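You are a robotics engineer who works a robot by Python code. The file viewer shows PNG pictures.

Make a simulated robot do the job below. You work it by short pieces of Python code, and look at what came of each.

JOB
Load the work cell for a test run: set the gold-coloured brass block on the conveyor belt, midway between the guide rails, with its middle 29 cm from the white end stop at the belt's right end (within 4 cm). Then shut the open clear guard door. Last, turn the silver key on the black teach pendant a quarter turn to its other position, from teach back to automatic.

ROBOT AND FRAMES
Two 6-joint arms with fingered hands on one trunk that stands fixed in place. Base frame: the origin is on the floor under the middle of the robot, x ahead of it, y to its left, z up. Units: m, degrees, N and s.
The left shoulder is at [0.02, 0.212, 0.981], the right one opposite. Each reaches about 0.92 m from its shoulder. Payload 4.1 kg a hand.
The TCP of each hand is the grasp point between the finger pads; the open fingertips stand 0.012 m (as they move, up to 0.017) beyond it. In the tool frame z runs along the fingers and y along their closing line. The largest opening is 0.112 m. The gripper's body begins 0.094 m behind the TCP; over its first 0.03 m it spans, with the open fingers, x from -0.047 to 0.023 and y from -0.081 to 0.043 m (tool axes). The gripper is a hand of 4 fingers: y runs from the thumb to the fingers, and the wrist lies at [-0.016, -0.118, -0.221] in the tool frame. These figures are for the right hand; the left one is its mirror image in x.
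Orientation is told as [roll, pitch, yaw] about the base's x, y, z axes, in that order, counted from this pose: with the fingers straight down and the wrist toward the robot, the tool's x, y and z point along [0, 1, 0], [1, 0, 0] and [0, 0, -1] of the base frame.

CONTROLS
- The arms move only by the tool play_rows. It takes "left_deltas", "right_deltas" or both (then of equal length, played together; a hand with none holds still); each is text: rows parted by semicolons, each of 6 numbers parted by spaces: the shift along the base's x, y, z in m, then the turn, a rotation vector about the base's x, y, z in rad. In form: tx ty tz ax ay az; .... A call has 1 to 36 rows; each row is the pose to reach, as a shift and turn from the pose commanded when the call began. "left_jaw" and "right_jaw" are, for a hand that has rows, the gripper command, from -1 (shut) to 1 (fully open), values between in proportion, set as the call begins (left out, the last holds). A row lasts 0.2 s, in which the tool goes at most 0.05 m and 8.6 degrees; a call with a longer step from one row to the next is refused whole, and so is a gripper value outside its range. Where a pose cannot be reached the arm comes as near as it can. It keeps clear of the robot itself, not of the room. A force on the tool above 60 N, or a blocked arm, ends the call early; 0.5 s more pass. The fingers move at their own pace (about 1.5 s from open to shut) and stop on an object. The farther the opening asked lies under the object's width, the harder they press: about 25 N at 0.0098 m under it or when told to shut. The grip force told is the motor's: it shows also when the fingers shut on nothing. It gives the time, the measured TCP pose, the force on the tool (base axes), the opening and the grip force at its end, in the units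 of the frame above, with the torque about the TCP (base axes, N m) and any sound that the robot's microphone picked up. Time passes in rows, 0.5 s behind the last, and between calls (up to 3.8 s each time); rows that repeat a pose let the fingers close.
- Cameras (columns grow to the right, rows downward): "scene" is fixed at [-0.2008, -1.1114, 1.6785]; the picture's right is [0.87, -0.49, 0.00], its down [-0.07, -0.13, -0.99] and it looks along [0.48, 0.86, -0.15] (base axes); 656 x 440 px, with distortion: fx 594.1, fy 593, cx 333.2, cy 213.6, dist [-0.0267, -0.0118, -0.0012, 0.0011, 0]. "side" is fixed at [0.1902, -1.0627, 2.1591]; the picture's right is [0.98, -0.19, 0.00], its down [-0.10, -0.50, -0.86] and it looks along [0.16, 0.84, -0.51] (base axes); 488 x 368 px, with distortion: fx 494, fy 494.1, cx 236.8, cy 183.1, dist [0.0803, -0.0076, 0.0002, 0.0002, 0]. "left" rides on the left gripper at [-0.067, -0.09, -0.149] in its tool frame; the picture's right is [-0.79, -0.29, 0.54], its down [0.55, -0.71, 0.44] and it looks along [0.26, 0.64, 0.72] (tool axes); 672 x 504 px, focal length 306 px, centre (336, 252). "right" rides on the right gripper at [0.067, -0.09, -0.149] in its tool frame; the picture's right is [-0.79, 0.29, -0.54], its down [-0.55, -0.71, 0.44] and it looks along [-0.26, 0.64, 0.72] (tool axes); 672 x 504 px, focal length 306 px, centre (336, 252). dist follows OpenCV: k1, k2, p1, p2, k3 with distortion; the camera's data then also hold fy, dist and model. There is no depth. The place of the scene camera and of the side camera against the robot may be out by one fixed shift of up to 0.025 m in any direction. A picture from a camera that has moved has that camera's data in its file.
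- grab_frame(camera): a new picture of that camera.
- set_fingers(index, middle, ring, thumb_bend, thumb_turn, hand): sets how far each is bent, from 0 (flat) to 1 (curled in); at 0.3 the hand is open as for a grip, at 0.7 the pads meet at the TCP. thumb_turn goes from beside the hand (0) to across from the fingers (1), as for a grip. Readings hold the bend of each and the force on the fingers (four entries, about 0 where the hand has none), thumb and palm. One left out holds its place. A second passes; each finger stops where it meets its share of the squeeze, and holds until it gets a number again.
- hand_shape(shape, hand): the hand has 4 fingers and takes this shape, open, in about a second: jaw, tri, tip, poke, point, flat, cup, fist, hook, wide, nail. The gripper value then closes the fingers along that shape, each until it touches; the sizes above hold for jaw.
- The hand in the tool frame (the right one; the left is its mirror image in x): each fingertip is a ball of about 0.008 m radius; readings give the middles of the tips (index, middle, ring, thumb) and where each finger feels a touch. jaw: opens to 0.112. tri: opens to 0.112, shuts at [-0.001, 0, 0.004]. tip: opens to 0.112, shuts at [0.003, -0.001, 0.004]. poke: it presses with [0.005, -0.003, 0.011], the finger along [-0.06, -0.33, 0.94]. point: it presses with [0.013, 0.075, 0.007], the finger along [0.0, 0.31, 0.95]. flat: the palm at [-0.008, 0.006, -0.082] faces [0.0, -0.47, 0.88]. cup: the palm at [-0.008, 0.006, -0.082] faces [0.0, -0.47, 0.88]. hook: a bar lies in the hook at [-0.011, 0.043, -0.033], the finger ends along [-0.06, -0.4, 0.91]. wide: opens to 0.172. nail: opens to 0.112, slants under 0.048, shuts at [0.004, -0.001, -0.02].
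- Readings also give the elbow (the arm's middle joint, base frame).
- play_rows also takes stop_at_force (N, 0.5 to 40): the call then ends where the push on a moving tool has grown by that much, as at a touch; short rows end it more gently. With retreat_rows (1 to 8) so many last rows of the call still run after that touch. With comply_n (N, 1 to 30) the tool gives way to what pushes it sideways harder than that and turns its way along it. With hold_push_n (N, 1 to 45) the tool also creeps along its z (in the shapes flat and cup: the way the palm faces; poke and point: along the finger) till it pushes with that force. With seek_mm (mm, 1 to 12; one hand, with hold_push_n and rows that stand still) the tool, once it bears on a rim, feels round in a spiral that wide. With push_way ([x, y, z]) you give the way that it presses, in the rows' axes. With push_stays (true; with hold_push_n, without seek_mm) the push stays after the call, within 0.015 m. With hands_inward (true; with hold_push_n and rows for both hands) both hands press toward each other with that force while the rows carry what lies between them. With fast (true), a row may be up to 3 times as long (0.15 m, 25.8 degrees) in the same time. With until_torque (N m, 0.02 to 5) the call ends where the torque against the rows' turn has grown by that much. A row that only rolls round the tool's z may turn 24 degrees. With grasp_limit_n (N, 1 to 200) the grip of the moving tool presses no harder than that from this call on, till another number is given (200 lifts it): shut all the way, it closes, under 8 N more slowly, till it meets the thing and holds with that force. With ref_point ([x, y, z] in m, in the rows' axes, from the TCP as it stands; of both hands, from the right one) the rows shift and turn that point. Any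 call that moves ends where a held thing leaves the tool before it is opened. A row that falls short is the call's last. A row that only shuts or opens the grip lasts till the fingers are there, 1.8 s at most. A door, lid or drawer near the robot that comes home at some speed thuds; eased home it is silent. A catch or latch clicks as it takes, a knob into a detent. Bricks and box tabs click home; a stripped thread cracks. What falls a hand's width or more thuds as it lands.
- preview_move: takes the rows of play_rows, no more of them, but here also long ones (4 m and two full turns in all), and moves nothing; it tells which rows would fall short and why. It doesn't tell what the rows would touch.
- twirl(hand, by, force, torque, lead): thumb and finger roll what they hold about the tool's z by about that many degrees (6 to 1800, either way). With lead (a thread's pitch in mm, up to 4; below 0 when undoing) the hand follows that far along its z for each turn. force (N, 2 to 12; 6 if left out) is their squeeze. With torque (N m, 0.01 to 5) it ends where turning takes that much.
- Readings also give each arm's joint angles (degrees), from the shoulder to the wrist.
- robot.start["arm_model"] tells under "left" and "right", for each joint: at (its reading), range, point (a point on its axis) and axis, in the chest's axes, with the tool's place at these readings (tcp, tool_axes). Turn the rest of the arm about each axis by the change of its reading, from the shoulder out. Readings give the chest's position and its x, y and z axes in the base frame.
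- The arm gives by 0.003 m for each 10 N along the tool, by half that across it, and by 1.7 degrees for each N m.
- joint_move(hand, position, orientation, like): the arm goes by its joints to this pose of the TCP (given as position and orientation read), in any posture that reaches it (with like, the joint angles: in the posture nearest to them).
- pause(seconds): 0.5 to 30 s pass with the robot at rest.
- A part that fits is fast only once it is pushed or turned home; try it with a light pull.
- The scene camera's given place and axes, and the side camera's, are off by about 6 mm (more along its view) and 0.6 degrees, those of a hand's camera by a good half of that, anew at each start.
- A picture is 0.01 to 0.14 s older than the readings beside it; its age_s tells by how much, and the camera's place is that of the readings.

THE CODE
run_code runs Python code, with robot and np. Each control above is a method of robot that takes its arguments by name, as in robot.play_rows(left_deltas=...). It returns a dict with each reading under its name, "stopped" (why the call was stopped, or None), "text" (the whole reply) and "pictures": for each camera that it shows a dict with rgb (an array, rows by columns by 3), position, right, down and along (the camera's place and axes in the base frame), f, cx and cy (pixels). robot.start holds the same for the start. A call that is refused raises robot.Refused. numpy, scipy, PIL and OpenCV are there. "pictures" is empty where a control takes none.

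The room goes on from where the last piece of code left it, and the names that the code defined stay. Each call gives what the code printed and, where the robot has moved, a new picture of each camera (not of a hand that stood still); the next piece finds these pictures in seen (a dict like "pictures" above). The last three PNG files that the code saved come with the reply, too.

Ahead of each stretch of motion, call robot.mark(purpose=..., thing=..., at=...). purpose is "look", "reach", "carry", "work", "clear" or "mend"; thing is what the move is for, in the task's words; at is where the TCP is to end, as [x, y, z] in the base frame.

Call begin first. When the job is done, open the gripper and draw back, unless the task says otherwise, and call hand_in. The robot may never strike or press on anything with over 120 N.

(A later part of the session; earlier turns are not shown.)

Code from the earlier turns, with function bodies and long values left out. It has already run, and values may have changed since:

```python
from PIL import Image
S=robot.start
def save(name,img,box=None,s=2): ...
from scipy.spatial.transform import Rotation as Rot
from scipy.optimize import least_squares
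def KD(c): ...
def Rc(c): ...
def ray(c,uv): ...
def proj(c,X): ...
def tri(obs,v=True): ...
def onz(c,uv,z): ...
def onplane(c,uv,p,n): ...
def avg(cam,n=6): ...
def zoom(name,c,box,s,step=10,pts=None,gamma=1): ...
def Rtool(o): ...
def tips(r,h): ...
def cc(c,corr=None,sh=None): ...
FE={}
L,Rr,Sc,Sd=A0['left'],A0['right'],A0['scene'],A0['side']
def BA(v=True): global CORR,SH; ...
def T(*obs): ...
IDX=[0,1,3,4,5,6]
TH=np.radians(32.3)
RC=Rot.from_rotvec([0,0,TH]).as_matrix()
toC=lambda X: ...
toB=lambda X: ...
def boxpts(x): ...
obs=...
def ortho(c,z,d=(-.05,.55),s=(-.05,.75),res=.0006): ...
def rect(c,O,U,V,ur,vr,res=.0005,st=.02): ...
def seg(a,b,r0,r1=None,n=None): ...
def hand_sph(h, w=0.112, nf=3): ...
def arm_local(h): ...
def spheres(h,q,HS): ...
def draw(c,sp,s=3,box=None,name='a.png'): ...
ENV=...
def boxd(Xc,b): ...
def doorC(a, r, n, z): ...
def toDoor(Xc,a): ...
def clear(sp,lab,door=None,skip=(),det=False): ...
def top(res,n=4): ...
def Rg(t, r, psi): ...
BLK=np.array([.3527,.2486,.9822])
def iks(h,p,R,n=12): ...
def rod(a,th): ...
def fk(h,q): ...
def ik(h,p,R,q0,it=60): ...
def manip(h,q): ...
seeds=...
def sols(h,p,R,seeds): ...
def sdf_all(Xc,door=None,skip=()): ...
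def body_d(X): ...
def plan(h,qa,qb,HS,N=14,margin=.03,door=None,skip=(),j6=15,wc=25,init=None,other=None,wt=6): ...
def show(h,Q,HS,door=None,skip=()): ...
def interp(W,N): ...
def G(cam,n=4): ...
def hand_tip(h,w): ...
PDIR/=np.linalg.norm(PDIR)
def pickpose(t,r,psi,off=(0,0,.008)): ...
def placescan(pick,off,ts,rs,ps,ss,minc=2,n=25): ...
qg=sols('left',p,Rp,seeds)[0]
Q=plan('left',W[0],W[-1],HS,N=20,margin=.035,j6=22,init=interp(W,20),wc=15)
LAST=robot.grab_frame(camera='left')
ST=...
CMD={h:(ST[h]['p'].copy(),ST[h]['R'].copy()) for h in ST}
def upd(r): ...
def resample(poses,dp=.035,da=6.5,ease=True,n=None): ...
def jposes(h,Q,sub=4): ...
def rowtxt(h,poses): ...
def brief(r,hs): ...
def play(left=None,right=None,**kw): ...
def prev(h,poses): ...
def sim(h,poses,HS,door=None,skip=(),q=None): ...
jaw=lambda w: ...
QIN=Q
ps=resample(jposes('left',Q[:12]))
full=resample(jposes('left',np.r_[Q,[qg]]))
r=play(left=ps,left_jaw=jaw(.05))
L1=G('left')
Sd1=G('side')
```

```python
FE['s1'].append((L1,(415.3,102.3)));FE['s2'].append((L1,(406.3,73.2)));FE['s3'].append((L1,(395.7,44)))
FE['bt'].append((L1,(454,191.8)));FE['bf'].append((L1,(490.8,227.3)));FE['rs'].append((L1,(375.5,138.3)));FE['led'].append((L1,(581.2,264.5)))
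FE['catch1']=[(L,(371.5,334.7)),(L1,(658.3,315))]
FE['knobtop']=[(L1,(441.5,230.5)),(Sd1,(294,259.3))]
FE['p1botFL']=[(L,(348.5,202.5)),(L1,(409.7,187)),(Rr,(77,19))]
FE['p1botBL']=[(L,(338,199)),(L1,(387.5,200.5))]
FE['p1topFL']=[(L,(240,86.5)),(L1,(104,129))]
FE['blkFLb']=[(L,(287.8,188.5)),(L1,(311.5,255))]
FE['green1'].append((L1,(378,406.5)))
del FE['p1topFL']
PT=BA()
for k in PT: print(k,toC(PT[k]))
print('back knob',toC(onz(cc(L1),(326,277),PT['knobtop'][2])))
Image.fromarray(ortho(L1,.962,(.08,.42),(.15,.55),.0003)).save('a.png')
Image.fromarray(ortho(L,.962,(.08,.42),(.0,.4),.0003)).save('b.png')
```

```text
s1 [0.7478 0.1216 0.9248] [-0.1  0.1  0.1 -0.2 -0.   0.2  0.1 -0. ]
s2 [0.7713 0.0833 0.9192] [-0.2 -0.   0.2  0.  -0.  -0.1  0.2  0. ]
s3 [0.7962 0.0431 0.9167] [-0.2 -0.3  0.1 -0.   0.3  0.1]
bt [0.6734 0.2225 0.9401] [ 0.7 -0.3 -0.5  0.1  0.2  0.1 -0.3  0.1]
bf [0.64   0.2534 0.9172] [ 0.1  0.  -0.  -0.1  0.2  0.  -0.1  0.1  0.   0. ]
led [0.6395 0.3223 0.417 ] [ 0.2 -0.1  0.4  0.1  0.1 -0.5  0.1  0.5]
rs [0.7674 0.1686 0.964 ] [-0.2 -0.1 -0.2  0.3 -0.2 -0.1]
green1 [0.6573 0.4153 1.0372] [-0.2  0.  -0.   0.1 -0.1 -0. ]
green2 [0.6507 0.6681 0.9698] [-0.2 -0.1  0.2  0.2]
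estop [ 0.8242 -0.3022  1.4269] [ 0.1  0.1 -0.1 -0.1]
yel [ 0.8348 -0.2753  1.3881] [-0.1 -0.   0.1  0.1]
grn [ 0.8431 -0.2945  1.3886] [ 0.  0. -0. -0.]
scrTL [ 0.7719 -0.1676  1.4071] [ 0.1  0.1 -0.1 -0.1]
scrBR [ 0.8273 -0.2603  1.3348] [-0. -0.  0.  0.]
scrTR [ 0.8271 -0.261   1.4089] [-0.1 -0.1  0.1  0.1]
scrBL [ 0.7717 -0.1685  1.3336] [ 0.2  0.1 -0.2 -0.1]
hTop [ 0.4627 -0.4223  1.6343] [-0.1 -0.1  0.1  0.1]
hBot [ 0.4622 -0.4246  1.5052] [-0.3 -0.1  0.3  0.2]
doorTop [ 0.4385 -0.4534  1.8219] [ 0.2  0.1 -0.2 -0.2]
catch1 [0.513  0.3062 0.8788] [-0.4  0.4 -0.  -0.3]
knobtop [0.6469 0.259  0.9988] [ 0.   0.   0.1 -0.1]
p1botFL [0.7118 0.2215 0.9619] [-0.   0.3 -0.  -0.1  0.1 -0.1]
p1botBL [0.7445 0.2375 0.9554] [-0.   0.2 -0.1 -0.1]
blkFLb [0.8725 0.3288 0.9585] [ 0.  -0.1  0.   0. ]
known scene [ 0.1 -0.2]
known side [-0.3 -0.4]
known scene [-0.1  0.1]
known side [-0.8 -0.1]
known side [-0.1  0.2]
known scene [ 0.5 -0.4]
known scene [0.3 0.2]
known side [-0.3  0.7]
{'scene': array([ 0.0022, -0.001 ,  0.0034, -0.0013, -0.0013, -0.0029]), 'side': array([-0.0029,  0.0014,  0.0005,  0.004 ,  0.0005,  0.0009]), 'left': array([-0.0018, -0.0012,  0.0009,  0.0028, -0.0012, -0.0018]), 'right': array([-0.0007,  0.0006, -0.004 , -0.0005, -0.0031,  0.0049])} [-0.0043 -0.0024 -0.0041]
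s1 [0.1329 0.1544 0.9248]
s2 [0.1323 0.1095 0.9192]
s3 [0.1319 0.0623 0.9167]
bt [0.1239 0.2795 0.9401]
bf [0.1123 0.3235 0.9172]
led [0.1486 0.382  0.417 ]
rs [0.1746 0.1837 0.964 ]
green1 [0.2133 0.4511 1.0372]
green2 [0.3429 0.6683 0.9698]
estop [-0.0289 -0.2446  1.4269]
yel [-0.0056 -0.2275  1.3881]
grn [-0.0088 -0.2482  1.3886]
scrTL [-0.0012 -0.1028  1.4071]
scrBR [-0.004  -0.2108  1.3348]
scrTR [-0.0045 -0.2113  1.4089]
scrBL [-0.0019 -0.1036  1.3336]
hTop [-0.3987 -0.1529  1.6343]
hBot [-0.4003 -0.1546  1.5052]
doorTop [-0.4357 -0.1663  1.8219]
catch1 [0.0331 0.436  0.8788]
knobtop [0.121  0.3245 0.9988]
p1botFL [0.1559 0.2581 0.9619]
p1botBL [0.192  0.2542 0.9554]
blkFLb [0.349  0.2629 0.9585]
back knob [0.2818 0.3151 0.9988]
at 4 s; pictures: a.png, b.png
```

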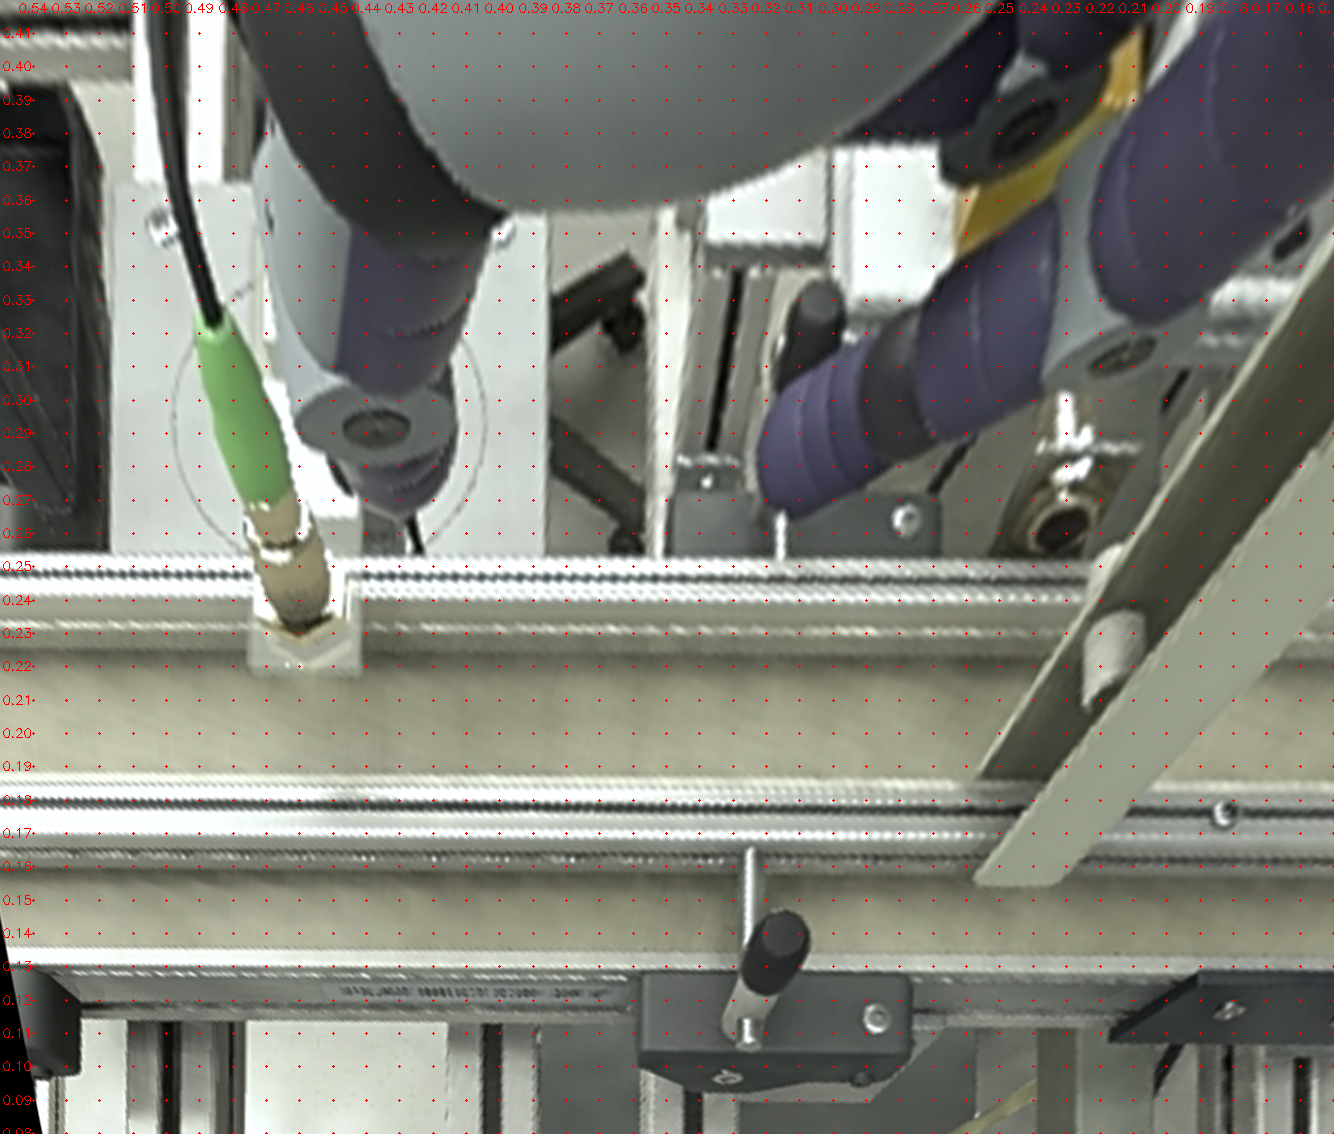

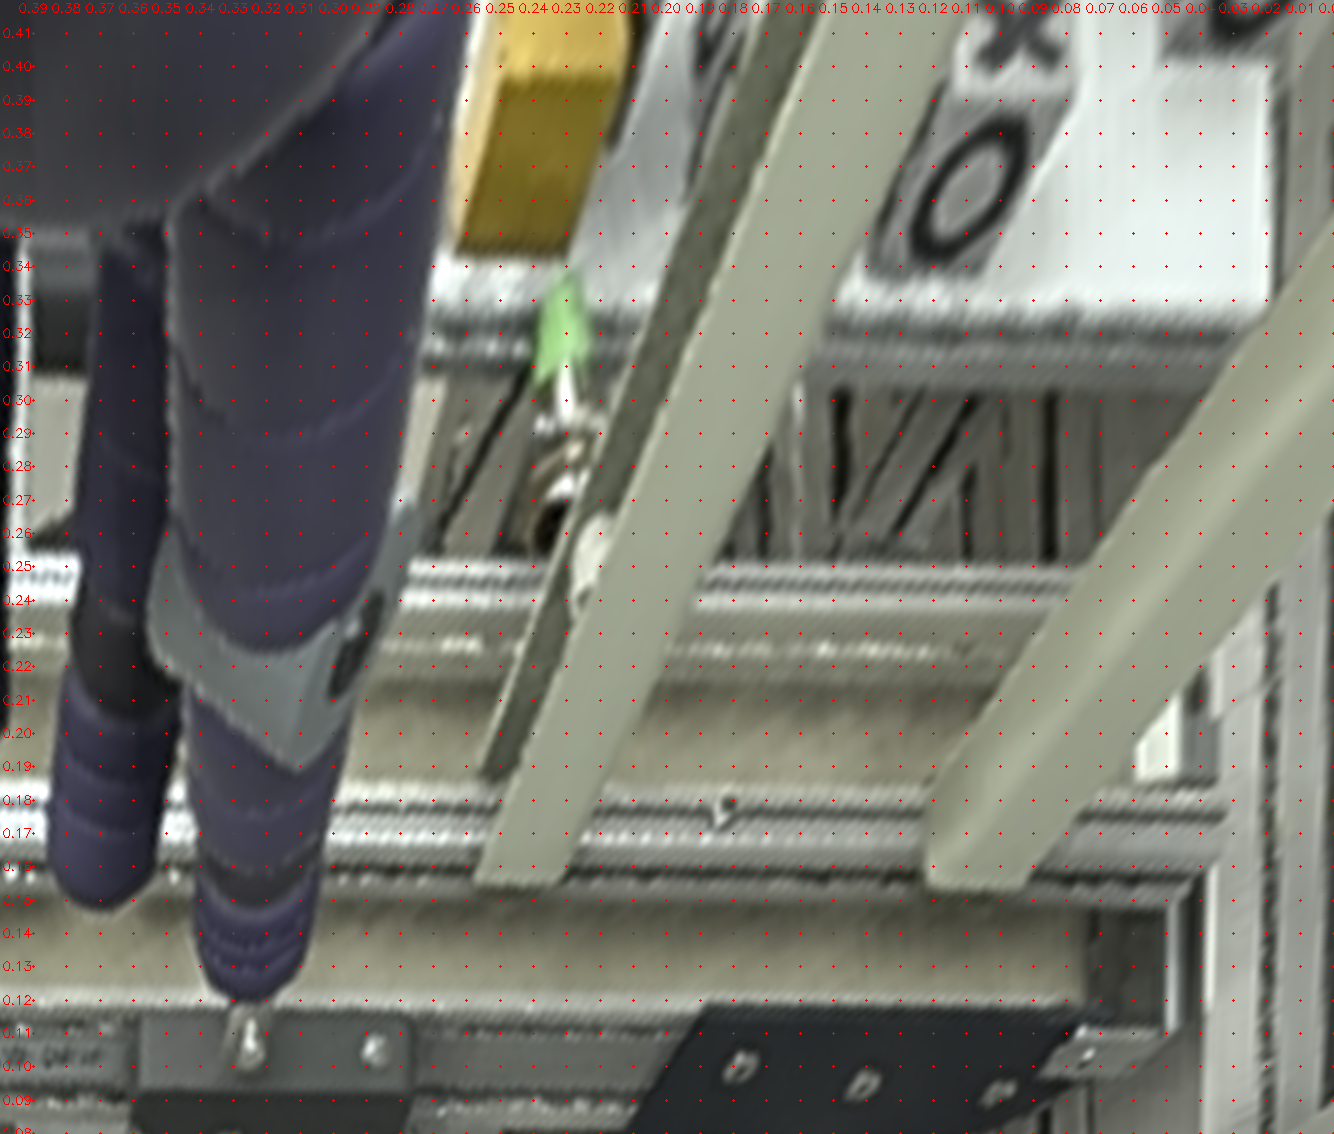

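```python
def line_dz(obs):
    A=[];b=[]
    for c,d in obs:
        o=toC(cc(c)['position']);k=(d-o[0])/(o[2]-.962);A.append([1,k]);b.append(d+k*.962)
    return np.linalg.lstsq(np.array(A),np.array(b),rcond=None)[0]
print('belt edge',line_dz([(L1,.1355),(L,.122)]),'back rail lower',line_dz([(L1,.231),(L,.2265)]),toC(cc(L1)['position']))
ENV.update(post1=[.153,.196,.226,.26,.955,1.248],post2=[.153,.196,.09,.125,.955,1.248],railF=[.167,.187,.03,.95,.945,.963],railB=[.237,.255,.03,.95,.945,.963],
 knob=[.112,.131,.315,.334,.94,1.0],knobB=[.276,.302,.303,.325,.94,1.0],sensor1=[.2,.30,.438,.466,.975,1.095],conv=[.108,.31,.03,.95,.87,.939],plate=[.322,.53,.02,.297,.94,.965])
HS=hand_tip('left',.048)
for t in (54,57,60,63):
  for r in (-14,-10,-6,-2):
    for psi in (-2,1,4,7):
      p,R=pickpose(t,r,psi);v=RC.T@R@PDIR;dev=np.degrees(np.arccos(abs(v[1])))
      for q in sols('left',p,R,seeds[:2]):
        c=top(clear(*spheres('left',q,HS),skip=('Xcube','plate')),5)
        if c[0][1]>-2 and manip('left',q)[1]<0: print((t,r,psi),round(dev),np.round(q)[IDX],np.round(manip('left',q)[0],3),c)
```

```text
belt edge [0.15   0.9324] back rail lower [0.2406 0.9505] [0.0004 0.3822 1.2371]
(54, -14, 7) 5 [  0.  67.  21.   3.  22. -80.] 0.015 [('knobB', 4, 'thumb'), ('Ocubes', 8, 'finger'), ('sensor1', 17, 'wrist'), ('Ldoor', 20, 'elbow'), ('railF', 24, 'cam')]
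(57, -14, 4) 5 [  1.  65.  25.  12.  19. -92.] 0.026 [('knobB', 0, 'thumb'), ('Ocubes', 8, 'finger'), ('Ldoor', 10, 'elbow'), ('sensor1', 12, 'wrist'), ('railF', 15, 'cam')]
(57, -14, 7) 5 [ -0.  63.  32.   1.  12. -80.] 0.02 [('knobB', 3, 'thumb'), ('Ocubes', 7, 'finger'), ('railF', 15, 'cam'), ('Ldoor', 18, 'elbow'), ('knobrod', 18, 'cam')]
(57, -10, 4) 1 [ -0.  68.  19.   3.  24. -85.] 0.012 [('knobB', 3, 'thumb'), ('Ocubes', 6, 'finger'), ('sensor1', 19, 'wrist'), ('Ldoor', 22, 'elbow'), ('railF', 22, 'cam')]
(57, -10, 7) 3 [ -1.  65.  29.  -8.  17. -73.] 0.017 [('Ocubes', 5, 'finger'), ('knobB', 6, 'thumb'), ('post1', 20, 'fore'), ('railF', 22, 'cam'), ('knob', 23, 'cam')]
(60, -14, 4) 4 [  1.  62.  32.  16.  13. -97.] 0.023 [('knobB', 0, 'thumb'), ('railF', 7, 'cam'), ('Ocubes', 8, 'finger'), ('Ldoor', 8, 'elbow'), ('knobrod', 12, 'cam')]
(60, -14, 7) 5 [ -0.  61.  41.  -8.   3. -73.] 0.003 [('knobB', 2, 'thumb'), ('railF', 7, 'cam'), ('Ocubes', 7, 'finger'), ('knobrod', 9, 'cam'), ('Ldoor', 18, 'elbow')]
(60, -10, 1) 3 [  1.  65.  24.  13.  21. -98.] 0.025 [('knobB', 0, 'thumb'), ('Ocubes', 7, 'finger'), ('Ldoor', 10, 'elbow'), ('sensor1', 12, 'wrist'), ('railF', 13, 'cam')]
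(60, -10, 4) 1 [ -0.  63.  31.   3.  14. -87.] 0.024 [('knobB', 2, 'thumb'), ('Ocubes', 6, 'finger'), ('railF', 13, 'cam'), ('Ldoor', 18, 'elbow'), ('knobrod', 18, 'cam')]
(60, -6, 1) 5 [ -0.  68.  19.   4.  25. -92.] 0.012 [('knobB', 3, 'thumb'), ('Ocubes', 6, 'finger'), ('sensor3', 19, 'finger'), ('sensor1', 19, 'wrist'), ('railF', 20, 'cam')]
(60, -6, 4) 3 [ -1.  65.  28.  -6.  18. -81.] 0.018 [('Ocubes', 4, 'finger'), ('knobB', 5, 'thumb'), ('sensor3', 20, 'finger'), ('post1', 20, 'fore'), ('railF', 20, 'cam')]
(60, -6, 7) 5 [ -1.  63.  39. -30.   9. -56.] 0.004 [('Ocubes', 3, 'finger'), ('knobB', 8, 'thumb'), ('post1', 16, 'wrist'), ('railF', 20, 'cam'), ('sensor3', 21, 'finger')]
(60, -2, 7) 8 [ -2.  67.  28. -24.  19. -65.] 0.008 [('Ocubes', 1, 'finger'), ('post1', 10, 'wrist'), ('knobB', 11, 'thumb'), ('sensor3', 20, 'finger'), ('knob', 23, 'cam')]
(63, -10, 1) 3 [   1.   62.   31.   18.   14. -104.] 0.025 [('knobB', -1, 'thumb'), ('railF', 5, 'cam'), ('Ocubes', 7, 'finger'), ('Ldoor', 7, 'elbow'), ('knobrod', 16, 'cam')]
(63, -10, 4) 1 [ -0.  61.  37.   3.   7. -89.] 0.013 [('knobB', 1, 'thumb'), ('railF', 5, 'cam'), ('Ocubes', 5, 'finger'), ('knobrod', 10, 'cam'), ('Ldoor', 18, 'elbow')]
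(63, -6, -2) 7 [   1.   65.   24.   14.   22. -104.] 0.025 [('knobB', -1, 'thumb'), ('Ocubes', 7, 'finger'), ('Ldoor', 9, 'elbow'), ('sensor1', 11, 'wrist'), ('railF', 11, 'cam')]
(63, -6, 1) 4 [ -0.  63.  30.   6.  16. -95.] 0.028 [('knobB', 1, 'thumb'), ('Ocubes', 6, 'finger'), ('railF', 11, 'cam'), ('Ldoor', 17, 'elbow'), ('sensor3', 18, 'finger')]
(63, -6, 4) 4 [ -1.  62.  39. -14.   8. -74.] 0.007 [('knobB', 4, 'thumb'), ('Ocubes', 4, 'finger'), ('railF', 11, 'cam'), ('knobrod', 16, 'cam'), ('sensor3', 19, 'finger')]
(63, -2, -2) 9 [  0.  67.  20.   6.  26. -99.] 0.015 [('knobB', 2, 'thumb'), ('Ocubes', 7, 'finger'), ('sensor3', 14, 'finger'), ('sensor1', 18, 'wrist'), ('railF', 18, 'cam')]
(63, -2, 1) 8 [ -1.  65.  28.  -3.  19. -89.] 0.021 [('knobB', 4, 'thumb'), ('Ocubes', 5, 'finger'), ('sensor3', 16, 'finger'), ('railF', 18, 'cam'), ('post1', 21, 'fore')]
(63, -2, 4) 8 [ -2.  63.  37. -22.  12. -70.] 0.009 [('Ocubes', 3, 'finger'), ('knobB', 7, 'thumb'), ('post1', 16, 'wrist'), ('sensor3', 17, 'finger'), ('railF', 18, 'cam')]
at 4 s; pictures: none, as the robot has not moved
```

```python
def toT(X,p,R): return (np.array(X)-p)@R
pL,RL=np.array(S['left_position']),Rtool(S['left_orientation']);pR,RR=np.array(S['right_position']),Rtool(S['right_orientation'])
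print('L MCP',toT(T((L,(321,380)),(Sd,(212.3,223))),pL,RL))
print('L IP',toT(T((L,(370,410)),(Sd,(209,233))),pL,RL))
print('L base',toT(T((L,(235,285)),(Sd,(217.5,211))),pL,RL))
print('R MCP',toT(T((Rr,(366,371)),(Sc,(353.5,359))),pR,RR))
print('R IP',toT(T((Rr,(320,405)),(Sc,(349,379.5)),(Sd,(233,331.5))),pR,RR))
print('R tip',toT(T((Rr,(293,432)),(Sc,(346,392.5)),(Sd,(230.3,338.8))),pR,RR))
print('L idx PIP',toT(T((L,(305,218)),(Sd,(243,226))),pL,RL))
sp,lab=spheres('left',ST['left']['q'],HS)
s,l=HS;sp=np.c_[s[:,:3]@ST['left']['R'].T+ST['left']['p'],s[:,3]]
draw(L1,sp[[x in('thumb','tip','finger') for x in l]],3,(170,150,430,440),'a.png')
draw(Sd1,spheres('left',ST['left']['q'],HS)[0],6,(150,150,330,260),'b.png')
```

```text
[0.3447 0.2051 1.2344] res [-0.1 -0.1 -0.8  0.6]
L MCP [-0.0063 -0.0483 -0.0524]
[0.3372 0.2073 1.1976] res [ 0.   0.   0.4 -0.1]
L IP [-0.0041 -0.0558 -0.0156]
[0.3627 0.1972 1.2799] res [-0.1 -0.  -0.3  1.6]
L base [-0.0142 -0.0303 -0.0979]
[ 0.3457 -0.2065  1.2391] res [ 0.2 -0.2 -1.4  0.9]
R MCP [ 0.0054 -0.0486 -0.0565]
[ 0.3377 -0.2108  1.2034] res [-0.1  0.1  0.6  0.1  0.2 -0.5]
R IP [ 0.0011 -0.0566 -0.0208]
[ 0.3279 -0.2132  1.1805] res [ 0.1 -0.2 -0.2  0.2 -0.8  0. ]
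R tip [-0.0013 -0.0664  0.0021]
[0.4451 0.1983 1.2156] res [-0.  -0.  -0.1  0.2]
L idx PIP [-0.0131  0.0521 -0.0336]
at 4 s; pictures: a.png, b.png
```

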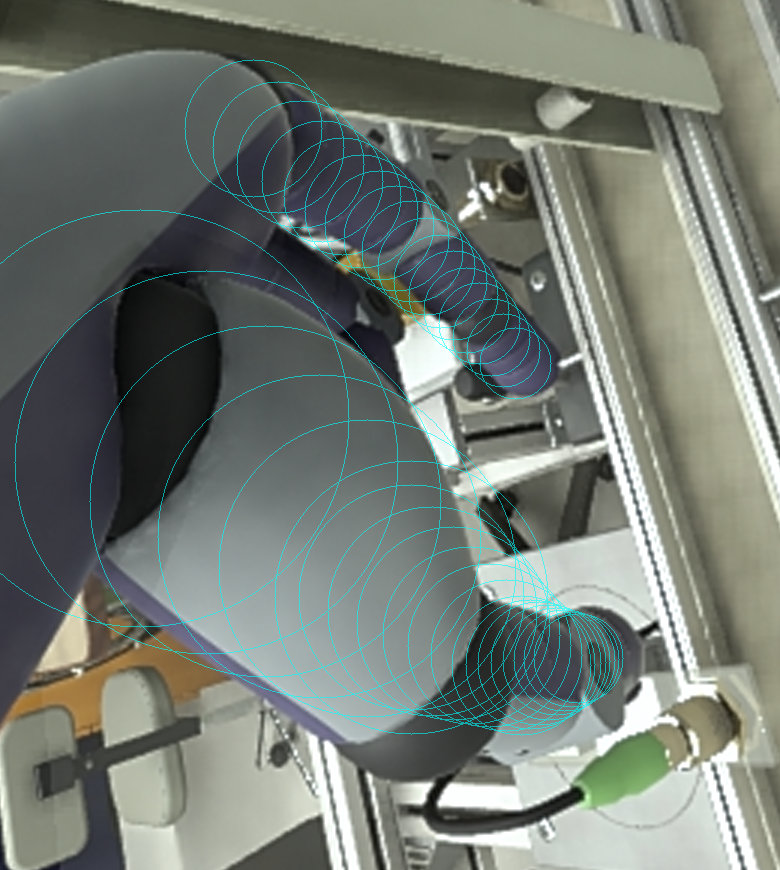

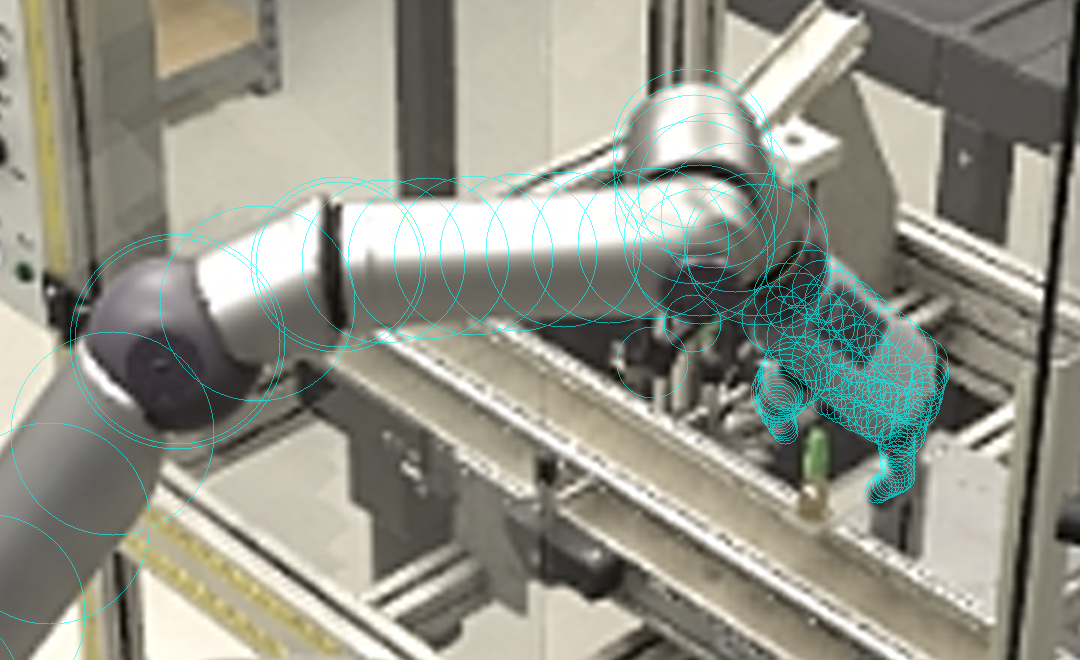

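```python
def hand_tip(h,w):
    yt=w/2+.008;out=[];lab=[];k=(0.112-w)/0.112
    def add(s,l): out.append(s);lab.extend([l]*len(s))
    tip=np.array([.012-.006*k,yt,.005]);pip=np.array([.013-.002*k,.054-.020*k,-.034+.004*k]);K=[.013,.036,-.078]
    add(seg(K,pip,.011,.0102),'finger');s=seg(pip,tip,.0102,.008);add(s[:-2],'finger');add(s[-2:],'tip')
    for xk,tp in((-.011,[-.0113,-.016,-.035]),(-.035,[-.027,-.021,-.044])):
        pp=[xk*.9,.035,-.036];add(seg([xk,.036,-.078],pp,.011,.0105),'curl');add(seg(pp,tp,.0105,.008),'curl')
    for x in(-.032,-.012,.008): add(seg([x*.8-.003,-.05,-.135],[x,.03,-.09],.019,.016),'palm')
    a=[.01,-.03,-.1];m=[.007,-.038+.004*k,-.078];b=np.array([.005,-.048+.008*k,-.055]);c=np.array([.002,-.057+.022*k,-.019]);d=[0,-yt-.001,.003]
    add(seg(a,m,.018,.018),'thumb');add(seg(m,b,.018,.013),'thumb');add(seg(b,c,.0115,.011),'thumb');s=seg(c,d,.011,.008);add(s[:-2],'thumb');add(s[-2:],'tip')
    add(np.array([[-.016,-.072,-.159,.040]]),'flange');add(np.array([[.067,-.094,-.155,.017],[.04,-.085,-.16,.016]]),'cam')
    s=np.concatenate(out)
    if h=='left': s[:,0]*=-1
    return s,lab
HS=hand_tip('left',.048);HG=hand_tip('left',.031)
PIN=np.array([-.0037,-.001,.0042]);PDIR=np.array([-.0076,.047,.002]);PDIR/=np.linalg.norm(PDIR)
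ENV['knobB']=[.279,.299,.305,.323,.94,1.0]
for o in [(59,-8,4),(60,-8,3),(58,-9,5),(61,-6,2)]:
    p,R=pickpose(*o);q=sols('left',p,R,seeds[:2])[0];print(o,np.round(q)[IDX],manip('left',q),top(clear(*spheres('left',q,HS)),7))
PICK=(59,-8,4)
qpre,e=ik('left',toB([.318,.262,1.027]),Rg(56,-4,4),qg)
Q=plan('left',ST['left']['q'],qpre,HS,N=10,margin=.035,j6=22,init=interp(np.r_[[ST['left']['q']],QIN[12:19],[qpre]],10),wc=15)
show('left',Q,HS)
```

```text
(59, -8, 4) [ -1.  65.  27.  -2.  19. -83.] (np.float64(0.020748670530971503), np.float64(-1.0)) [('Ocubes', 4, 'finger'), ('knobB', 6, 'thumb'), ('Xcube', 9, 'tip'), ('plate', 16, 'tip'), ('sensor3', 21, 'finger'), ('post1', 22, 'fore'), ('Ldoor', 24, 'elbow')]
(60, -8, 3) [ -0.  64.  28.   2.  18. -88.] (np.float64(0.02495385149878161), np.float64(-1.0)) [('Ocubes', 4, 'finger'), ('knobB', 5, 'thumb'), ('Xcube', 9, 'tip'), ('plate', 17, 'tip'), ('sensor3', 20, 'finger'), ('Ldoor', 20, 'elbow'), ('railF', 22, 'cam')]
(58, -9, 5) [ -1.  65.  26.  -3.  19. -80.] (np.float64(0.019418611657287813), np.float64(-1.0)) [('Ocubes', 4, 'finger'), ('knobB', 7, 'thumb'), ('Xcube', 8, 'tip'), ('plate', 16, 'tip'), ('post1', 22, 'fore'), ('sensor3', 22, 'finger'), ('Ldoor', 25, 'elbow')]
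(61, -6, 2) [ -1.  65.  27.   1.  19. -89.] (np.float64(0.023741593543121327), np.float64(-1.0)) [('Ocubes', 4, 'finger'), ('knobB', 6, 'thumb'), ('Xcube', 10, 'tip'), ('plate', 16, 'tip'), ('sensor3', 19, 'finger'), ('Ldoor', 22, 'elbow'), ('railF', 22, 'cam')]
[-13  33  56 -30  63 -33] [0.14  0.375 1.114] [ 0.043 -1.   ] [('Ldoor', 37, 'wrist'), ('post1', 47, 'palm'), ('sensor1', 74, 'tip')] body 246
[-11  34  55 -30  59 -38] [0.163 0.372 1.114] [ 0.041 -1.   ] [('Ldoor', 37, 'wrist'), ('post1', 41, 'palm'), ('sensor1', 54, 'tip')] body 252
[-10  36  53 -29  55 -44] [0.187 0.369 1.113] [ 0.039 -1.   ] [('post1', 36, 'palm'), ('Ldoor', 39, 'fore'), ('sensor1', 40, 'tip')] body 257
[ -9  37  52 -29  51 -49] [0.21  0.365 1.112] [ 0.036 -1.   ] [('Ldoor', 33, 'fore'), ('post1', 34, 'palm'), ('sensor1', 38, 'tip')] body 263
[ -8  39  50 -29  47 -54] [0.234 0.36  1.11 ] [ 0.034 -1.   ] [('Ldoor', 28, 'fore'), ('post1', 31, 'palm'), ('sensor1', 41, 'tip')] body 269
[ -6  41  49 -29  43 -59] [0.257 0.354 1.105] [ 0.032 -1.   ] [('Ldoor', 23, 'fore'), ('post1', 26, 'palm'), ('sensor1', 44, 'thumb')] body 275
[ -5  44  47 -29  38 -63] [0.28  0.343 1.097] [ 0.029 -1.   ] [('Ldoor', 21, 'fore'), ('post1', 21, 'palm'), ('sensor1', 49, 'thumb')] body 283
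[ -4  47  45 -27  33 -66] [0.299 0.327 1.085] [ 0.026 -1.   ] [('Ldoor', 18, 'fore'), ('post1', 21, 'palm'), ('sensor1', 60, 'thumb')] body 290
[ -3  50  44 -24  27 -68] [0.313 0.308 1.069] [ 0.024 -1.   ] [('Ldoor', 19, 'fore'), ('post1', 23, 'palm'), ('knobB', 57, 'tip')] body 296
[ -3  52  44 -20  22 -69] [0.32  0.287 1.049] [ 0.022 -1.   ] [('post1', 19, 'palm'), ('Ldoor', 20, 'fore'), ('knobB', 44, 'tip')] body 297
[ -3  54  45 -15  17 -70] [0.318 0.262 1.027] [ 0.02 -1.  ] [('post1', 9, 'palm'), ('knobB', 20, 'thumb'), ('Ldoor', 24, 'elbow')] body 294
at 4 s; pictures: none, as the robot has not moved
```

```python
PICK=(60,-8,3);p,Rp=pickpose(*PICK);qg=sols('left',p,Rp,seeds[:2])[0]
qpre,e=ik('left',p+RC@[-.014,.001,.022],Rg(58,-6,3),qg);show('left',[qpre],HS)
Q=plan('left',ST['left']['q'],qpre,HS,N=12,margin=.033,j6=24,init=interp(np.r_[Q[:-1],[qpre]],12),wc=17,skip=('Ocubes','Xcube','plate'))
show('left',Q,HS)
```

```text
[ -2  61  31  -5  20 -81] [0.337 0.249 1.018] [ 0.023 -1.   ] [('Ocubes', 16, 'tip'), ('knobB', 19, 'thumb'), ('post1', 19, 'palm')] body 282
[-13  33  56 -30  63 -33] [0.14  0.375 1.114] [ 0.043 -1.   ] [('Ldoor', 37, 'wrist'), ('post1', 47, 'palm'), ('sensor1', 74, 'tip')] body 246
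[-11  35  54 -32  59 -37] [0.17  0.374 1.112] [ 0.04 -1.  ] [('post1', 39, 'palm'), ('Ldoor', 43, 'wrist'), ('sensor1', 49, 'tip')] body 253
[-10  37  52 -34  55 -41] [0.199 0.373 1.11 ] [ 0.037 -1.   ] [('sensor1', 33, 'tip'), ('post1', 35, 'palm'), ('Ldoor', 43, 'fore')] body 260
[ -9  40  50 -36  51 -46] [0.227 0.37  1.108] [ 0.033 -1.   ] [('post1', 33, 'palm'), ('sensor1', 33, 'tip'), ('Ldoor', 37, 'fore')] body 267
[ -8  42  48 -37  47 -50] [0.252 0.365 1.104] [ 0.03 -1.  ] [('post1', 29, 'palm'), ('Ldoor', 33, 'fore'), ('sensor1', 36, 'tip')] body 274
[ -6  45  47 -38  43 -54] [0.275 0.357 1.099] [ 0.027 -1.   ] [('post1', 26, 'palm'), ('Ldoor', 30, 'fore'), ('sensor1', 41, 'thumb')] body 280
[ -6  47  45 -38  39 -58] [0.295 0.346 1.093] [ 0.024 -1.   ] [('post1', 27, 'palm'), ('Ldoor', 28, 'fore'), ('sensor1', 48, 'thumb')] body 286
[ -5  50  43 -37  35 -62] [0.311 0.331 1.085] [ 0.022 -1.   ] [('Ldoor', 28, 'fore'), ('post1', 29, 'palm'), ('sensor1', 58, 'thumb')] body 292
[ -4  52  41 -34  31 -66] [0.323 0.315 1.075] [ 0.019 -1.   ] [('Ldoor', 27, 'fore'), ('post1', 29, 'palm'), ('knobB', 59, 'tip')] body 295
[ -4  54  38 -29  27 -70] [0.332 0.299 1.063] [ 0.018 -1.   ] [('Ldoor', 26, 'elbow'), ('post1', 28, 'palm'), ('Xcube', 57, 'tip')] body 292
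[ -3  57  36 -22  24 -74] [0.337 0.283 1.049] [ 0.018 -1.   ] [('Ldoor', 25, 'elbow'), ('post1', 27, 'palm'), ('Xcube', 41, 'tip')] body 288
[ -2  59  33 -14  22 -77] [0.339 0.267 1.034] [ 0.019 -1.   ] [('Ldoor', 24, 'elbow'), ('post1', 24, 'palm'), ('Xcube', 31, 'tip')] body 285
[ -2  61  31  -5  20 -81] [0.337 0.249 1.018] [ 0.023 -1.   ] [('Ocubes', 16, 'tip'), ('knobB', 19, 'thumb'), ('post1', 19, 'palm')] body 282
at 4 s; pictures: none, as the robot has not moved
```

```python
CMD['left']=(CMD['left'][0]+np.array([.001,.0007,.001]),CMD['left'][1])
QIN2=Q
ps=resample([CMD['left']]+jposes('left',Q[:11])[2:],dp=.028,da=5);print(len(ps));prev('left',ps)
r=play(left=ps)
L2=G('left');Sd2=G('side');Sc2=G('scene')
show('left',[ST['left']['q']],HS)
zoom('a.png',cc(L2),(200,130,500,400),4.5,step=20,pts=[boxpts(np.r_[toB(BLK),TH,.032,.032,.032])(i,j,k) for i in(-1,1) for j in(-1,1) for k in(-1,1)])
```

```text
13
every row is in reach
left fingertips at the last pose, as now bent (base frame): [[0.87, 0.315, 1.035], [0.823, 0.335, 1.076], [0.82, 0.337, 1.095], [0.834, 0.368, 1.05]]
t 6.8 stopped None
left cell [0.338  0.2842 1.0486] err mm [ 0.3  1.4 -0.3] deg 0.37 q [ -2.6  57.4  34.  -20.6  25.  -75.9]
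  F [0.8, -0.1, -0.3] M [0.0, -0.03, -0.02] open 0.0477 grip 0.0 ff [0.0, 0.1, 0.1, 0.0, 0.0, 0.0] tips [[-0.0085, 0.0324, 0.0052], [0.0116, -0.016, -0.0348], [0.0269, -0.0216, -0.0445], [0.0002, -0.034, 0.0033]]
  fk err [0.8 2.6 0.4] 0.12
> left joints allow a turn about the tool's z of: [0.0, 0.0]
[ -3  57  34 -21  25 -76] [0.34  0.286 1.049] [ 0.018 -1.   ] [('Ldoor', 23, 'elbow'), ('post1', 31, 'palm'), ('Xcube', 40, 'tip')] body 288
at 7 s; pictures: scene, left, side, a.png
```

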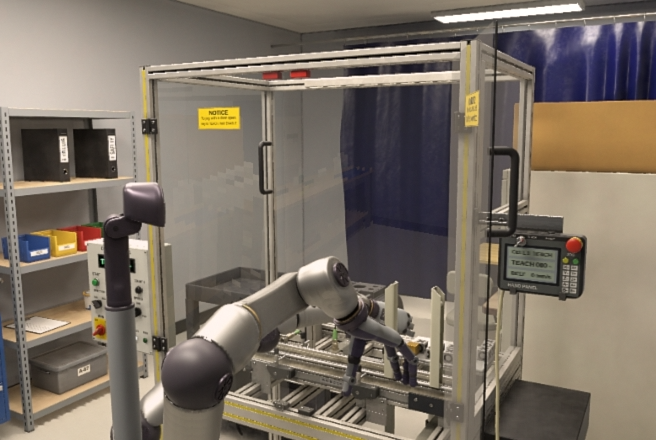

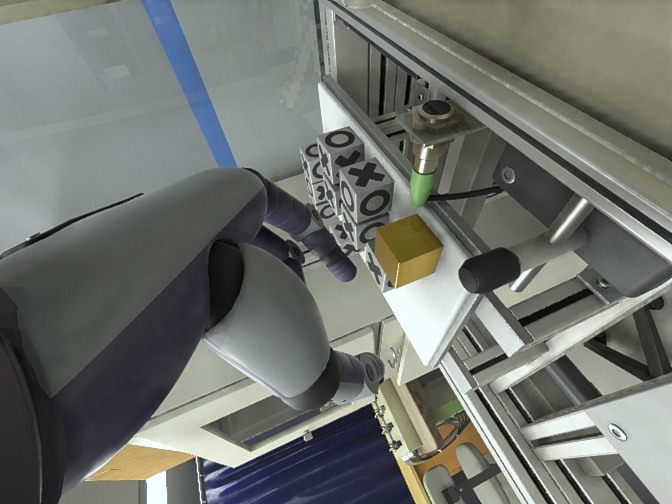

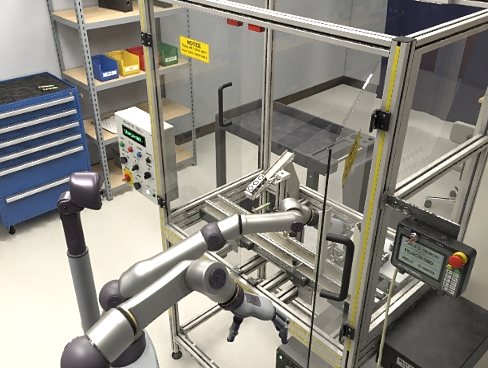

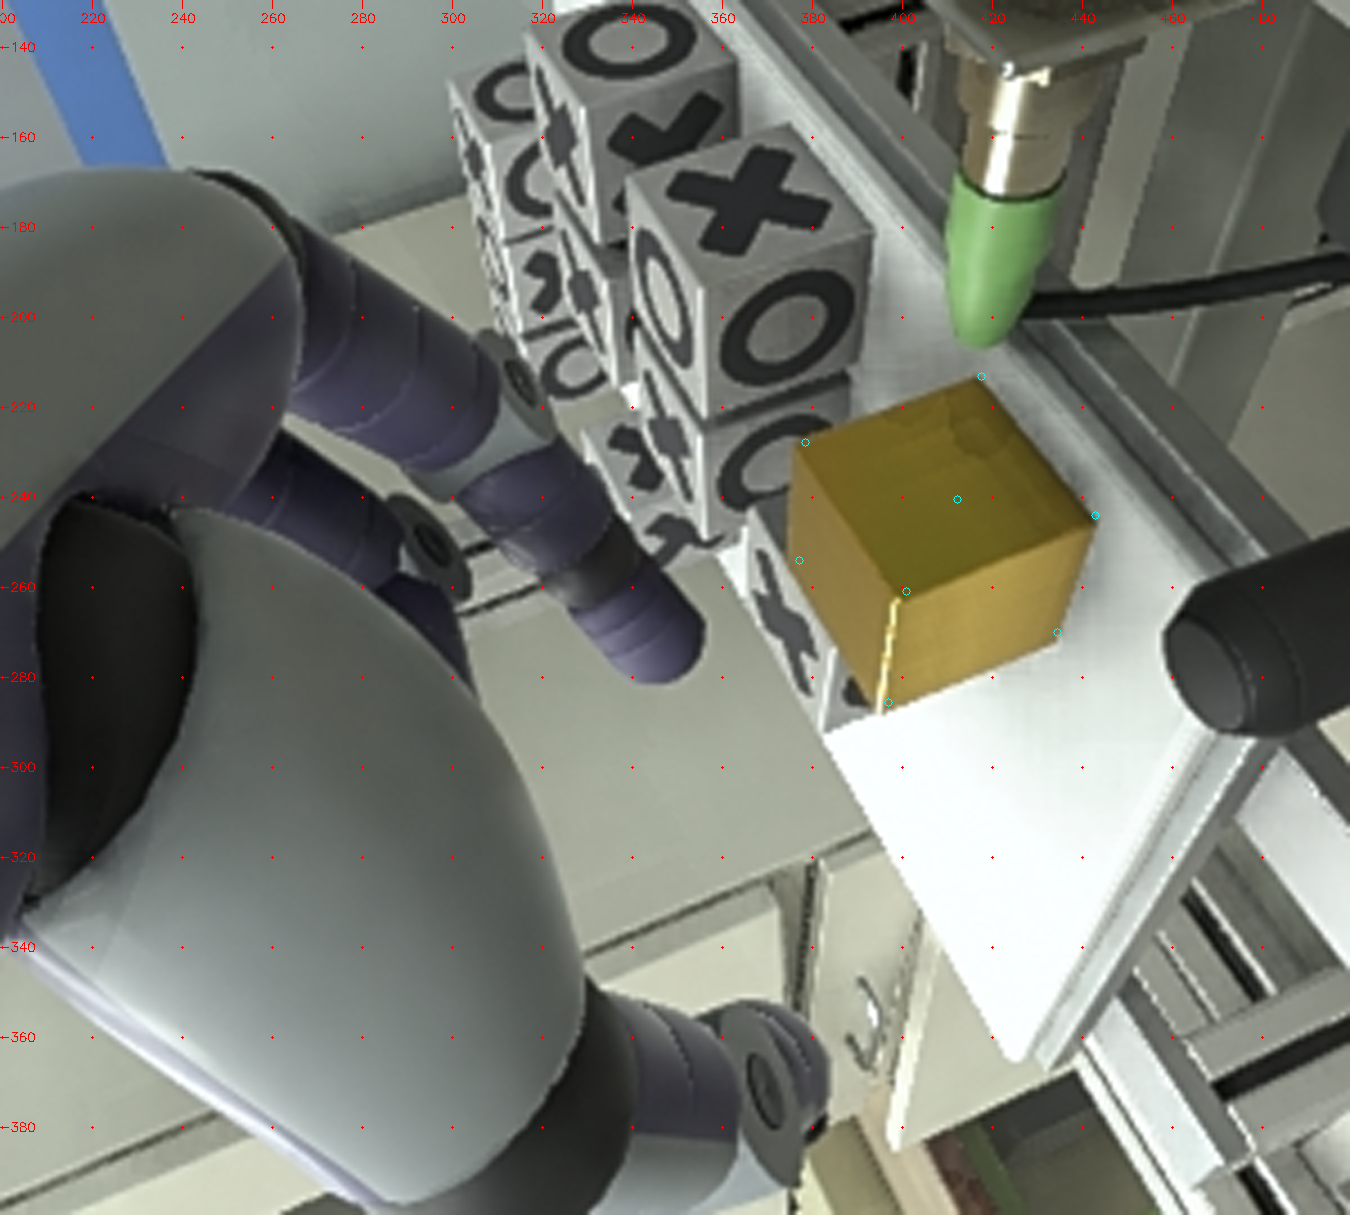

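```python
obs2=obs+[(L2,(375.8,229),(-1,-1,1)),(L2,(416.5,213),(-1,-1,-1)),(L2,(443.8,245),(-1,1,-1)),(L2,(399.2,262.3),(-1,1,1)),(L2,(394.5,288.3),(1,1,1)),(L2,(434.3,272),(1,1,-1)),(L2,(374.3,254),(1,-1,1)),(L1,(311.5,255),(-1,1,-1))]
rr=least_squares(lambda x:np.concatenate([proj(cc(c),boxpts(x)(*k))[0]-uv for c,uv,k in obs2]),[.887,.319,.98,TH,.03,.03,.03])
print(rr.x,np.degrees(rr.x[3]),np.round(rr.fun,1),toC(rr.x[:3]))
BX=rr.x;zt=BX[2]+BX[6]/2;zb=zt-BX[6]
for n,uv,z in [('O top FL',(355.5,193.5),zt),('O bot FL',(393.5,181.5),zb),('O top BL',(357,222),zt),('X top BL',(382.5,292),zt),('X top FR',(365.5,242.5),zt)]:
    print(n,toC(onz(cc(L2),uv,z)))
print('knobB',toC(T((L1,(326,277)),(L2,(468,279.5)))))
print('tips px',proj(cc(L2),tips(r,'left')))
```

```text
[0.8819 0.3188 0.9839 0.5542 0.0325 0.0332 0.0331] 31.75553001568842 [-0.8  0.5 -0.2 -0.3 -0.4 -0.3 -1.2 -0.6 -0.3 -0.2  0.  -0.2  0.5 -1.3 -0.  -1.1  0.2 -1.6 -0.2 -0.6  0.3 -1.1  0.4 -0.2 -0.6  0.4  0.1  0.6  0.7 -0.7 -0.1
 -0.5  0.5  0.5  0.9 -0.8] [0.3516 0.2495 0.9839]
O top FL [0.3313 0.198  1.0005]
O bot FL [0.3329 0.1976 0.9674]
O top BL [0.3626 0.1991 1.0005]
X top BL [0.4019 0.2492 1.0005]
X top FR [0.3718 0.2157 1.0005]
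[0.783  0.3366 1.0039] res [-0.7  1.1  0.1 -0.4]
knobB [0.2775 0.3174 1.0039]
tips px [[341.8817 271.0743]
 [296.0868 335.6951]
 [260.6293 357.1767]
 [364.4043 372.2049]]
at 7 s; pictures: none, as the robot has not moved
```

```python
BLK=toC(BX[:3]);ENV.update(knobB=[.270,.289,.308,.326,.94,1.003],Ocubes=[.331,.41,.1,.1985,.966,1.0005],Xcube=[.37,.404,.215,.249,.966,1.0005],plate=[.322,.53,.02,.297,.94,.9674])
HS=hand_tip('left',.045)
PICK=(60,-8,3);p,Rp=pickpose(*PICK,off=(0.001,0.0005,.0065))
way=[CMD['left'],(p+RC@[-.010,.012,.036],Rg(56,-4,3.5)),(p+RC@[-.007,.002,.020],Rg(58.5,-6.5,3)),(p,Rp)]
from scipy.interpolate import CubicSpline
def smooth(way,n=30):
    P=np.array([w[0] for w in way]);V=np.array([Rot.from_matrix(w[1]@way[0][1].T).as_rotvec() for w in way])
    u=np.r_[0,np.cumsum(np.sqrt(np.linalg.norm(np.diff(P,axis=0),axis=1)+.15*np.linalg.norm(np.diff(V,axis=0),axis=1)))]
    cs=CubicSpline(u,np.c_[P,V],bc_type='natural')
    return [(x[:3],Rot.from_rotvec(x[3:]).as_matrix()@way[0][1]) for x in cs(np.linspace(0,u[-1],n))]
ps=resample(smooth(way),dp=.012,da=3)
ENV['blk']=[BLK[0]-.0165,BLK[0]+.0165,BLK[1]-.0165,BLK[1]+.0165,.967,1.0005]
Qs=sim('left',ps,HS);print(top(clear(*spheres('left',Qs[-1],HS)),8));del ENV['blk']
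prev('left',ps)
```

```text
IK short 0.005408644984647892
IK short 0.012294982849563004
IK short 0.00047867434548090956
IK short 0.01290958828963926
IK short 0.062927462599225
IK short 0.07389338666054494
IK short 0.07650177478822415
[ -3  58  34 -20  25 -75] [0.337 0.282 1.048] [ 0.018 -1.   ] [('Ldoor', 25, 'elbow'), ('blk', 27, 'tip'), ('post1', 27, 'palm')] body 287
[ -3  59  29 -16  28 -77] [0.338 0.278 1.046] [ 0.015 -1.   ] [('blk', 26, 'tip'), ('Ldoor', 26, 'elbow'), ('post1', 28, 'palm')] body 283
[ -3  63  19 -11  34 -80] [0.339 0.274 1.042] [ 0.005 -1.   ] [('blk', 24, 'tip'), ('post1', 29, 'palm'), ('Ldoor', 29, 'elbow')] body 275
[ -2  66  14  -8  36 -81] [0.337 0.27  1.038] [0.002 1.   ] [('blk', 20, 'tip'), ('post1', 28, 'palm'), ('Ldoor', 30, 'elbow')] body 271
[ -2  66  14  -5  35 -81] [0.338 0.264 1.032] [0.001 1.   ] [('blk', 16, 'tip'), ('post1', 27, 'palm'), ('Ldoor', 29, 'elbow')] body 271
[ -2  70   6  -3  37 -83] [0.34  0.257 1.025] [0.013 1.   ] [('blk', 11, 'tip'), ('Ocubes', 24, 'tip'), ('Xcube', 25, 'tip')] body 262
[ -1  74   2  -2  37 -84] [0.341 0.248 1.005] [0.02 1.  ] [('blk', 6, 'tip'), ('Ocubes', 6, 'finger'), ('knobB', 15, 'thumb')] body 254
[ -1  77   2   0  38 -86] [0.332 0.236 0.952] [0.019 1.   ] [('plate', -18, 'tip'), ('sensor3', -4, 'curl'), ('Ocubes', 0, 'curl')] body 247
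[ -1  78   2   1  38 -86] [0.332 0.234 0.936] [0.019 1.   ] [('sensor3', -19, 'curl'), ('railF', -11, 'cam'), ('plate', -9, 'thumb')] body 245
[  0  79   2   1  38 -87] [0.332 0.233 0.93 ] [0.019 1.   ] [('sensor3', -18, 'curl'), ('railF', -16, 'cam'), ('conv', -11, 'finger')] body 244
[('sensor3', -18, 'curl'), ('railF', -16, 'cam'), ('conv', -11, 'finger'), ('knobrod', -10, 'cam'), ('railB', -8, 'thumb'), ('plate', -5, 'thumb'), ('Ocubes', -2, 'curl'), ('blk', 9, 'curl')]
left hand would fall short: row 4, 5 (row 4: the arm is stretched; short by 0.006 m and 3.0 degrees; another posture of the arm reaches the last pose)
left fingertips at the last pose, as now bent (base frame): [[0.9, 0.291, 0.99], [0.85, 0.32, 1.02], [0.845, 0.326, 1.038], [0.864, 0.347, 0.989]]
at 7 s; pictures: scene, side
```

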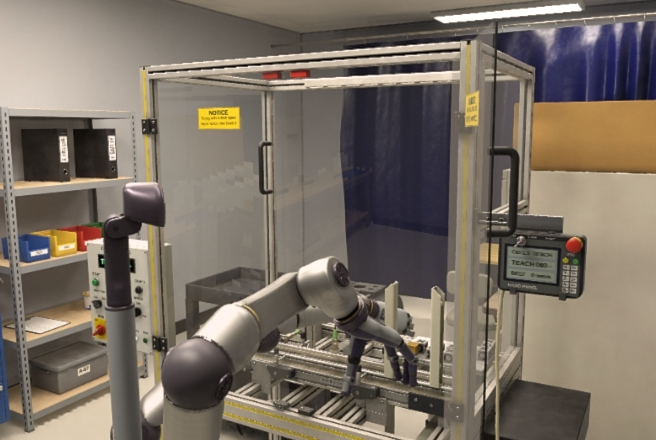

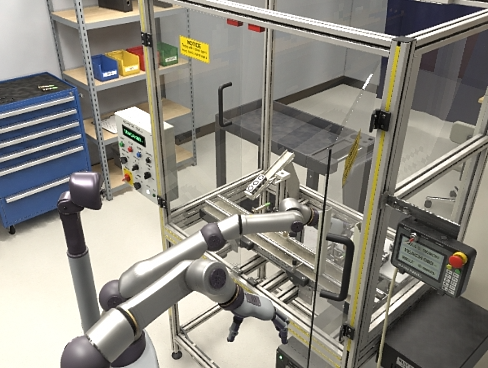

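```python
OFF=np.array([.0008,.0026,.0004])
def jp(Q,off=OFF): return [(a-off,b) for a,b in jposes('left',Q)]
PICK=(60.5,-8,3);p,Rp=pickpose(*PICK,off=(0.0005,0.0005,.0065))
qg,e=ik('left',p+OFF,Rp,[0,64,0,28,2,18,-88]);print(qg,e)
q1,e=ik('left',p+OFF+RC@[-.012,.004,.026],Rg(59,-6,3.5),qg);print(q1,e)
ps=resample([CMD['left']]+jp([ST['left']['q'],q1,qg])[1:],dp=.012,da=3)
ENV['blk']=[BLK[0]-.0165,BLK[0]+.0165,BLK[1]-.0165,BLK[1]+.0165,.967,1.0005]
Qs=sim('left',ps,HS);print(top(clear(*spheres('left',Qs[-1],HS)),8));del ENV['blk']
prev('left',ps)
```

```text
[ -0.162   63.8602   0.      28.7372   2.6575  16.8235 -88.7879] 1.8263064952902077e-07
[ -1.7472  59.983    0.      33.0032  -6.3018  18.659  -80.0078] 1.0323474887670393e-07
[ -3  57  36 -21  24 -74] [0.337 0.281 1.047] [ 0.018 -1.   ] [('Ldoor', 24, 'elbow'), ('blk', 26, 'tip'), ('post1', 27, 'palm')] body 288
[ -3  57  36 -19  22 -75] [0.337 0.276 1.043] [ 0.019 -1.   ] [('blk', 23, 'tip'), ('Ldoor', 24, 'elbow'), ('post1', 26, 'palm')] body 288
[ -2  58  36 -16  21 -76] [0.337 0.269 1.037] [ 0.02 -1.  ] [('blk', 19, 'tip'), ('Ldoor', 23, 'elbow'), ('post1', 24, 'palm')] body 287
[ -2  58  36 -12  19 -77] [0.337 0.262 1.031] [ 0.021 -1.   ] [('blk', 14, 'tip'), ('post1', 22, 'palm'), ('Ldoor', 23, 'elbow')] body 286
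[ -2  59  35  -9  18 -78] [0.338 0.256 1.024] [ 0.022 -1.   ] [('blk', 11, 'tip'), ('post1', 21, 'palm'), ('Ocubes', 22, 'finger')] body 285
[ -2  60  34  -4  17 -81] [0.341 0.251 1.015] [ 0.023 -1.   ] [('blk', 8, 'tip'), ('Ocubes', 14, 'finger'), ('knobB', 19, 'thumb')] body 283
[ -1  62  32  -1  16 -84] [0.345 0.249 1.006] [ 0.024 -1.   ] [('blk', 6, 'tip'), ('Ocubes', 7, 'finger'), ('knobB', 13, 'thumb')] body 282
[ -1  63  31   1  16 -87] [0.349 0.249 0.999] [ 0.025 -1.   ] [('Ocubes', 4, 'finger'), ('blk', 7, 'tip'), ('knobB', 8, 'thumb')] body 280
[  0  63  30   2  16 -88] [0.35  0.25  0.996] [ 0.026 -1.   ] [('Ocubes', 3, 'finger'), ('knobB', 7, 'thumb'), ('blk', 7, 'tip')] body 280
[('Ocubes', 3, 'finger'), ('knobB', 7, 'thumb'), ('blk', 7, 'tip'), ('Xcube', 10, 'tip'), ('plate', 15, 'tip'), ('Ldoor', 19, 'elbow'), ('sensor3', 19, 'finger'), ('railF', 21, 'cam')]
every row is in reach
left fingertips at the last pose, as now bent (base frame): [[0.9, 0.291, 0.99], [0.849, 0.32, 1.02], [0.844, 0.325, 1.038], [0.864, 0.347, 0.989]]
at 7 s; pictures: scene, side
```

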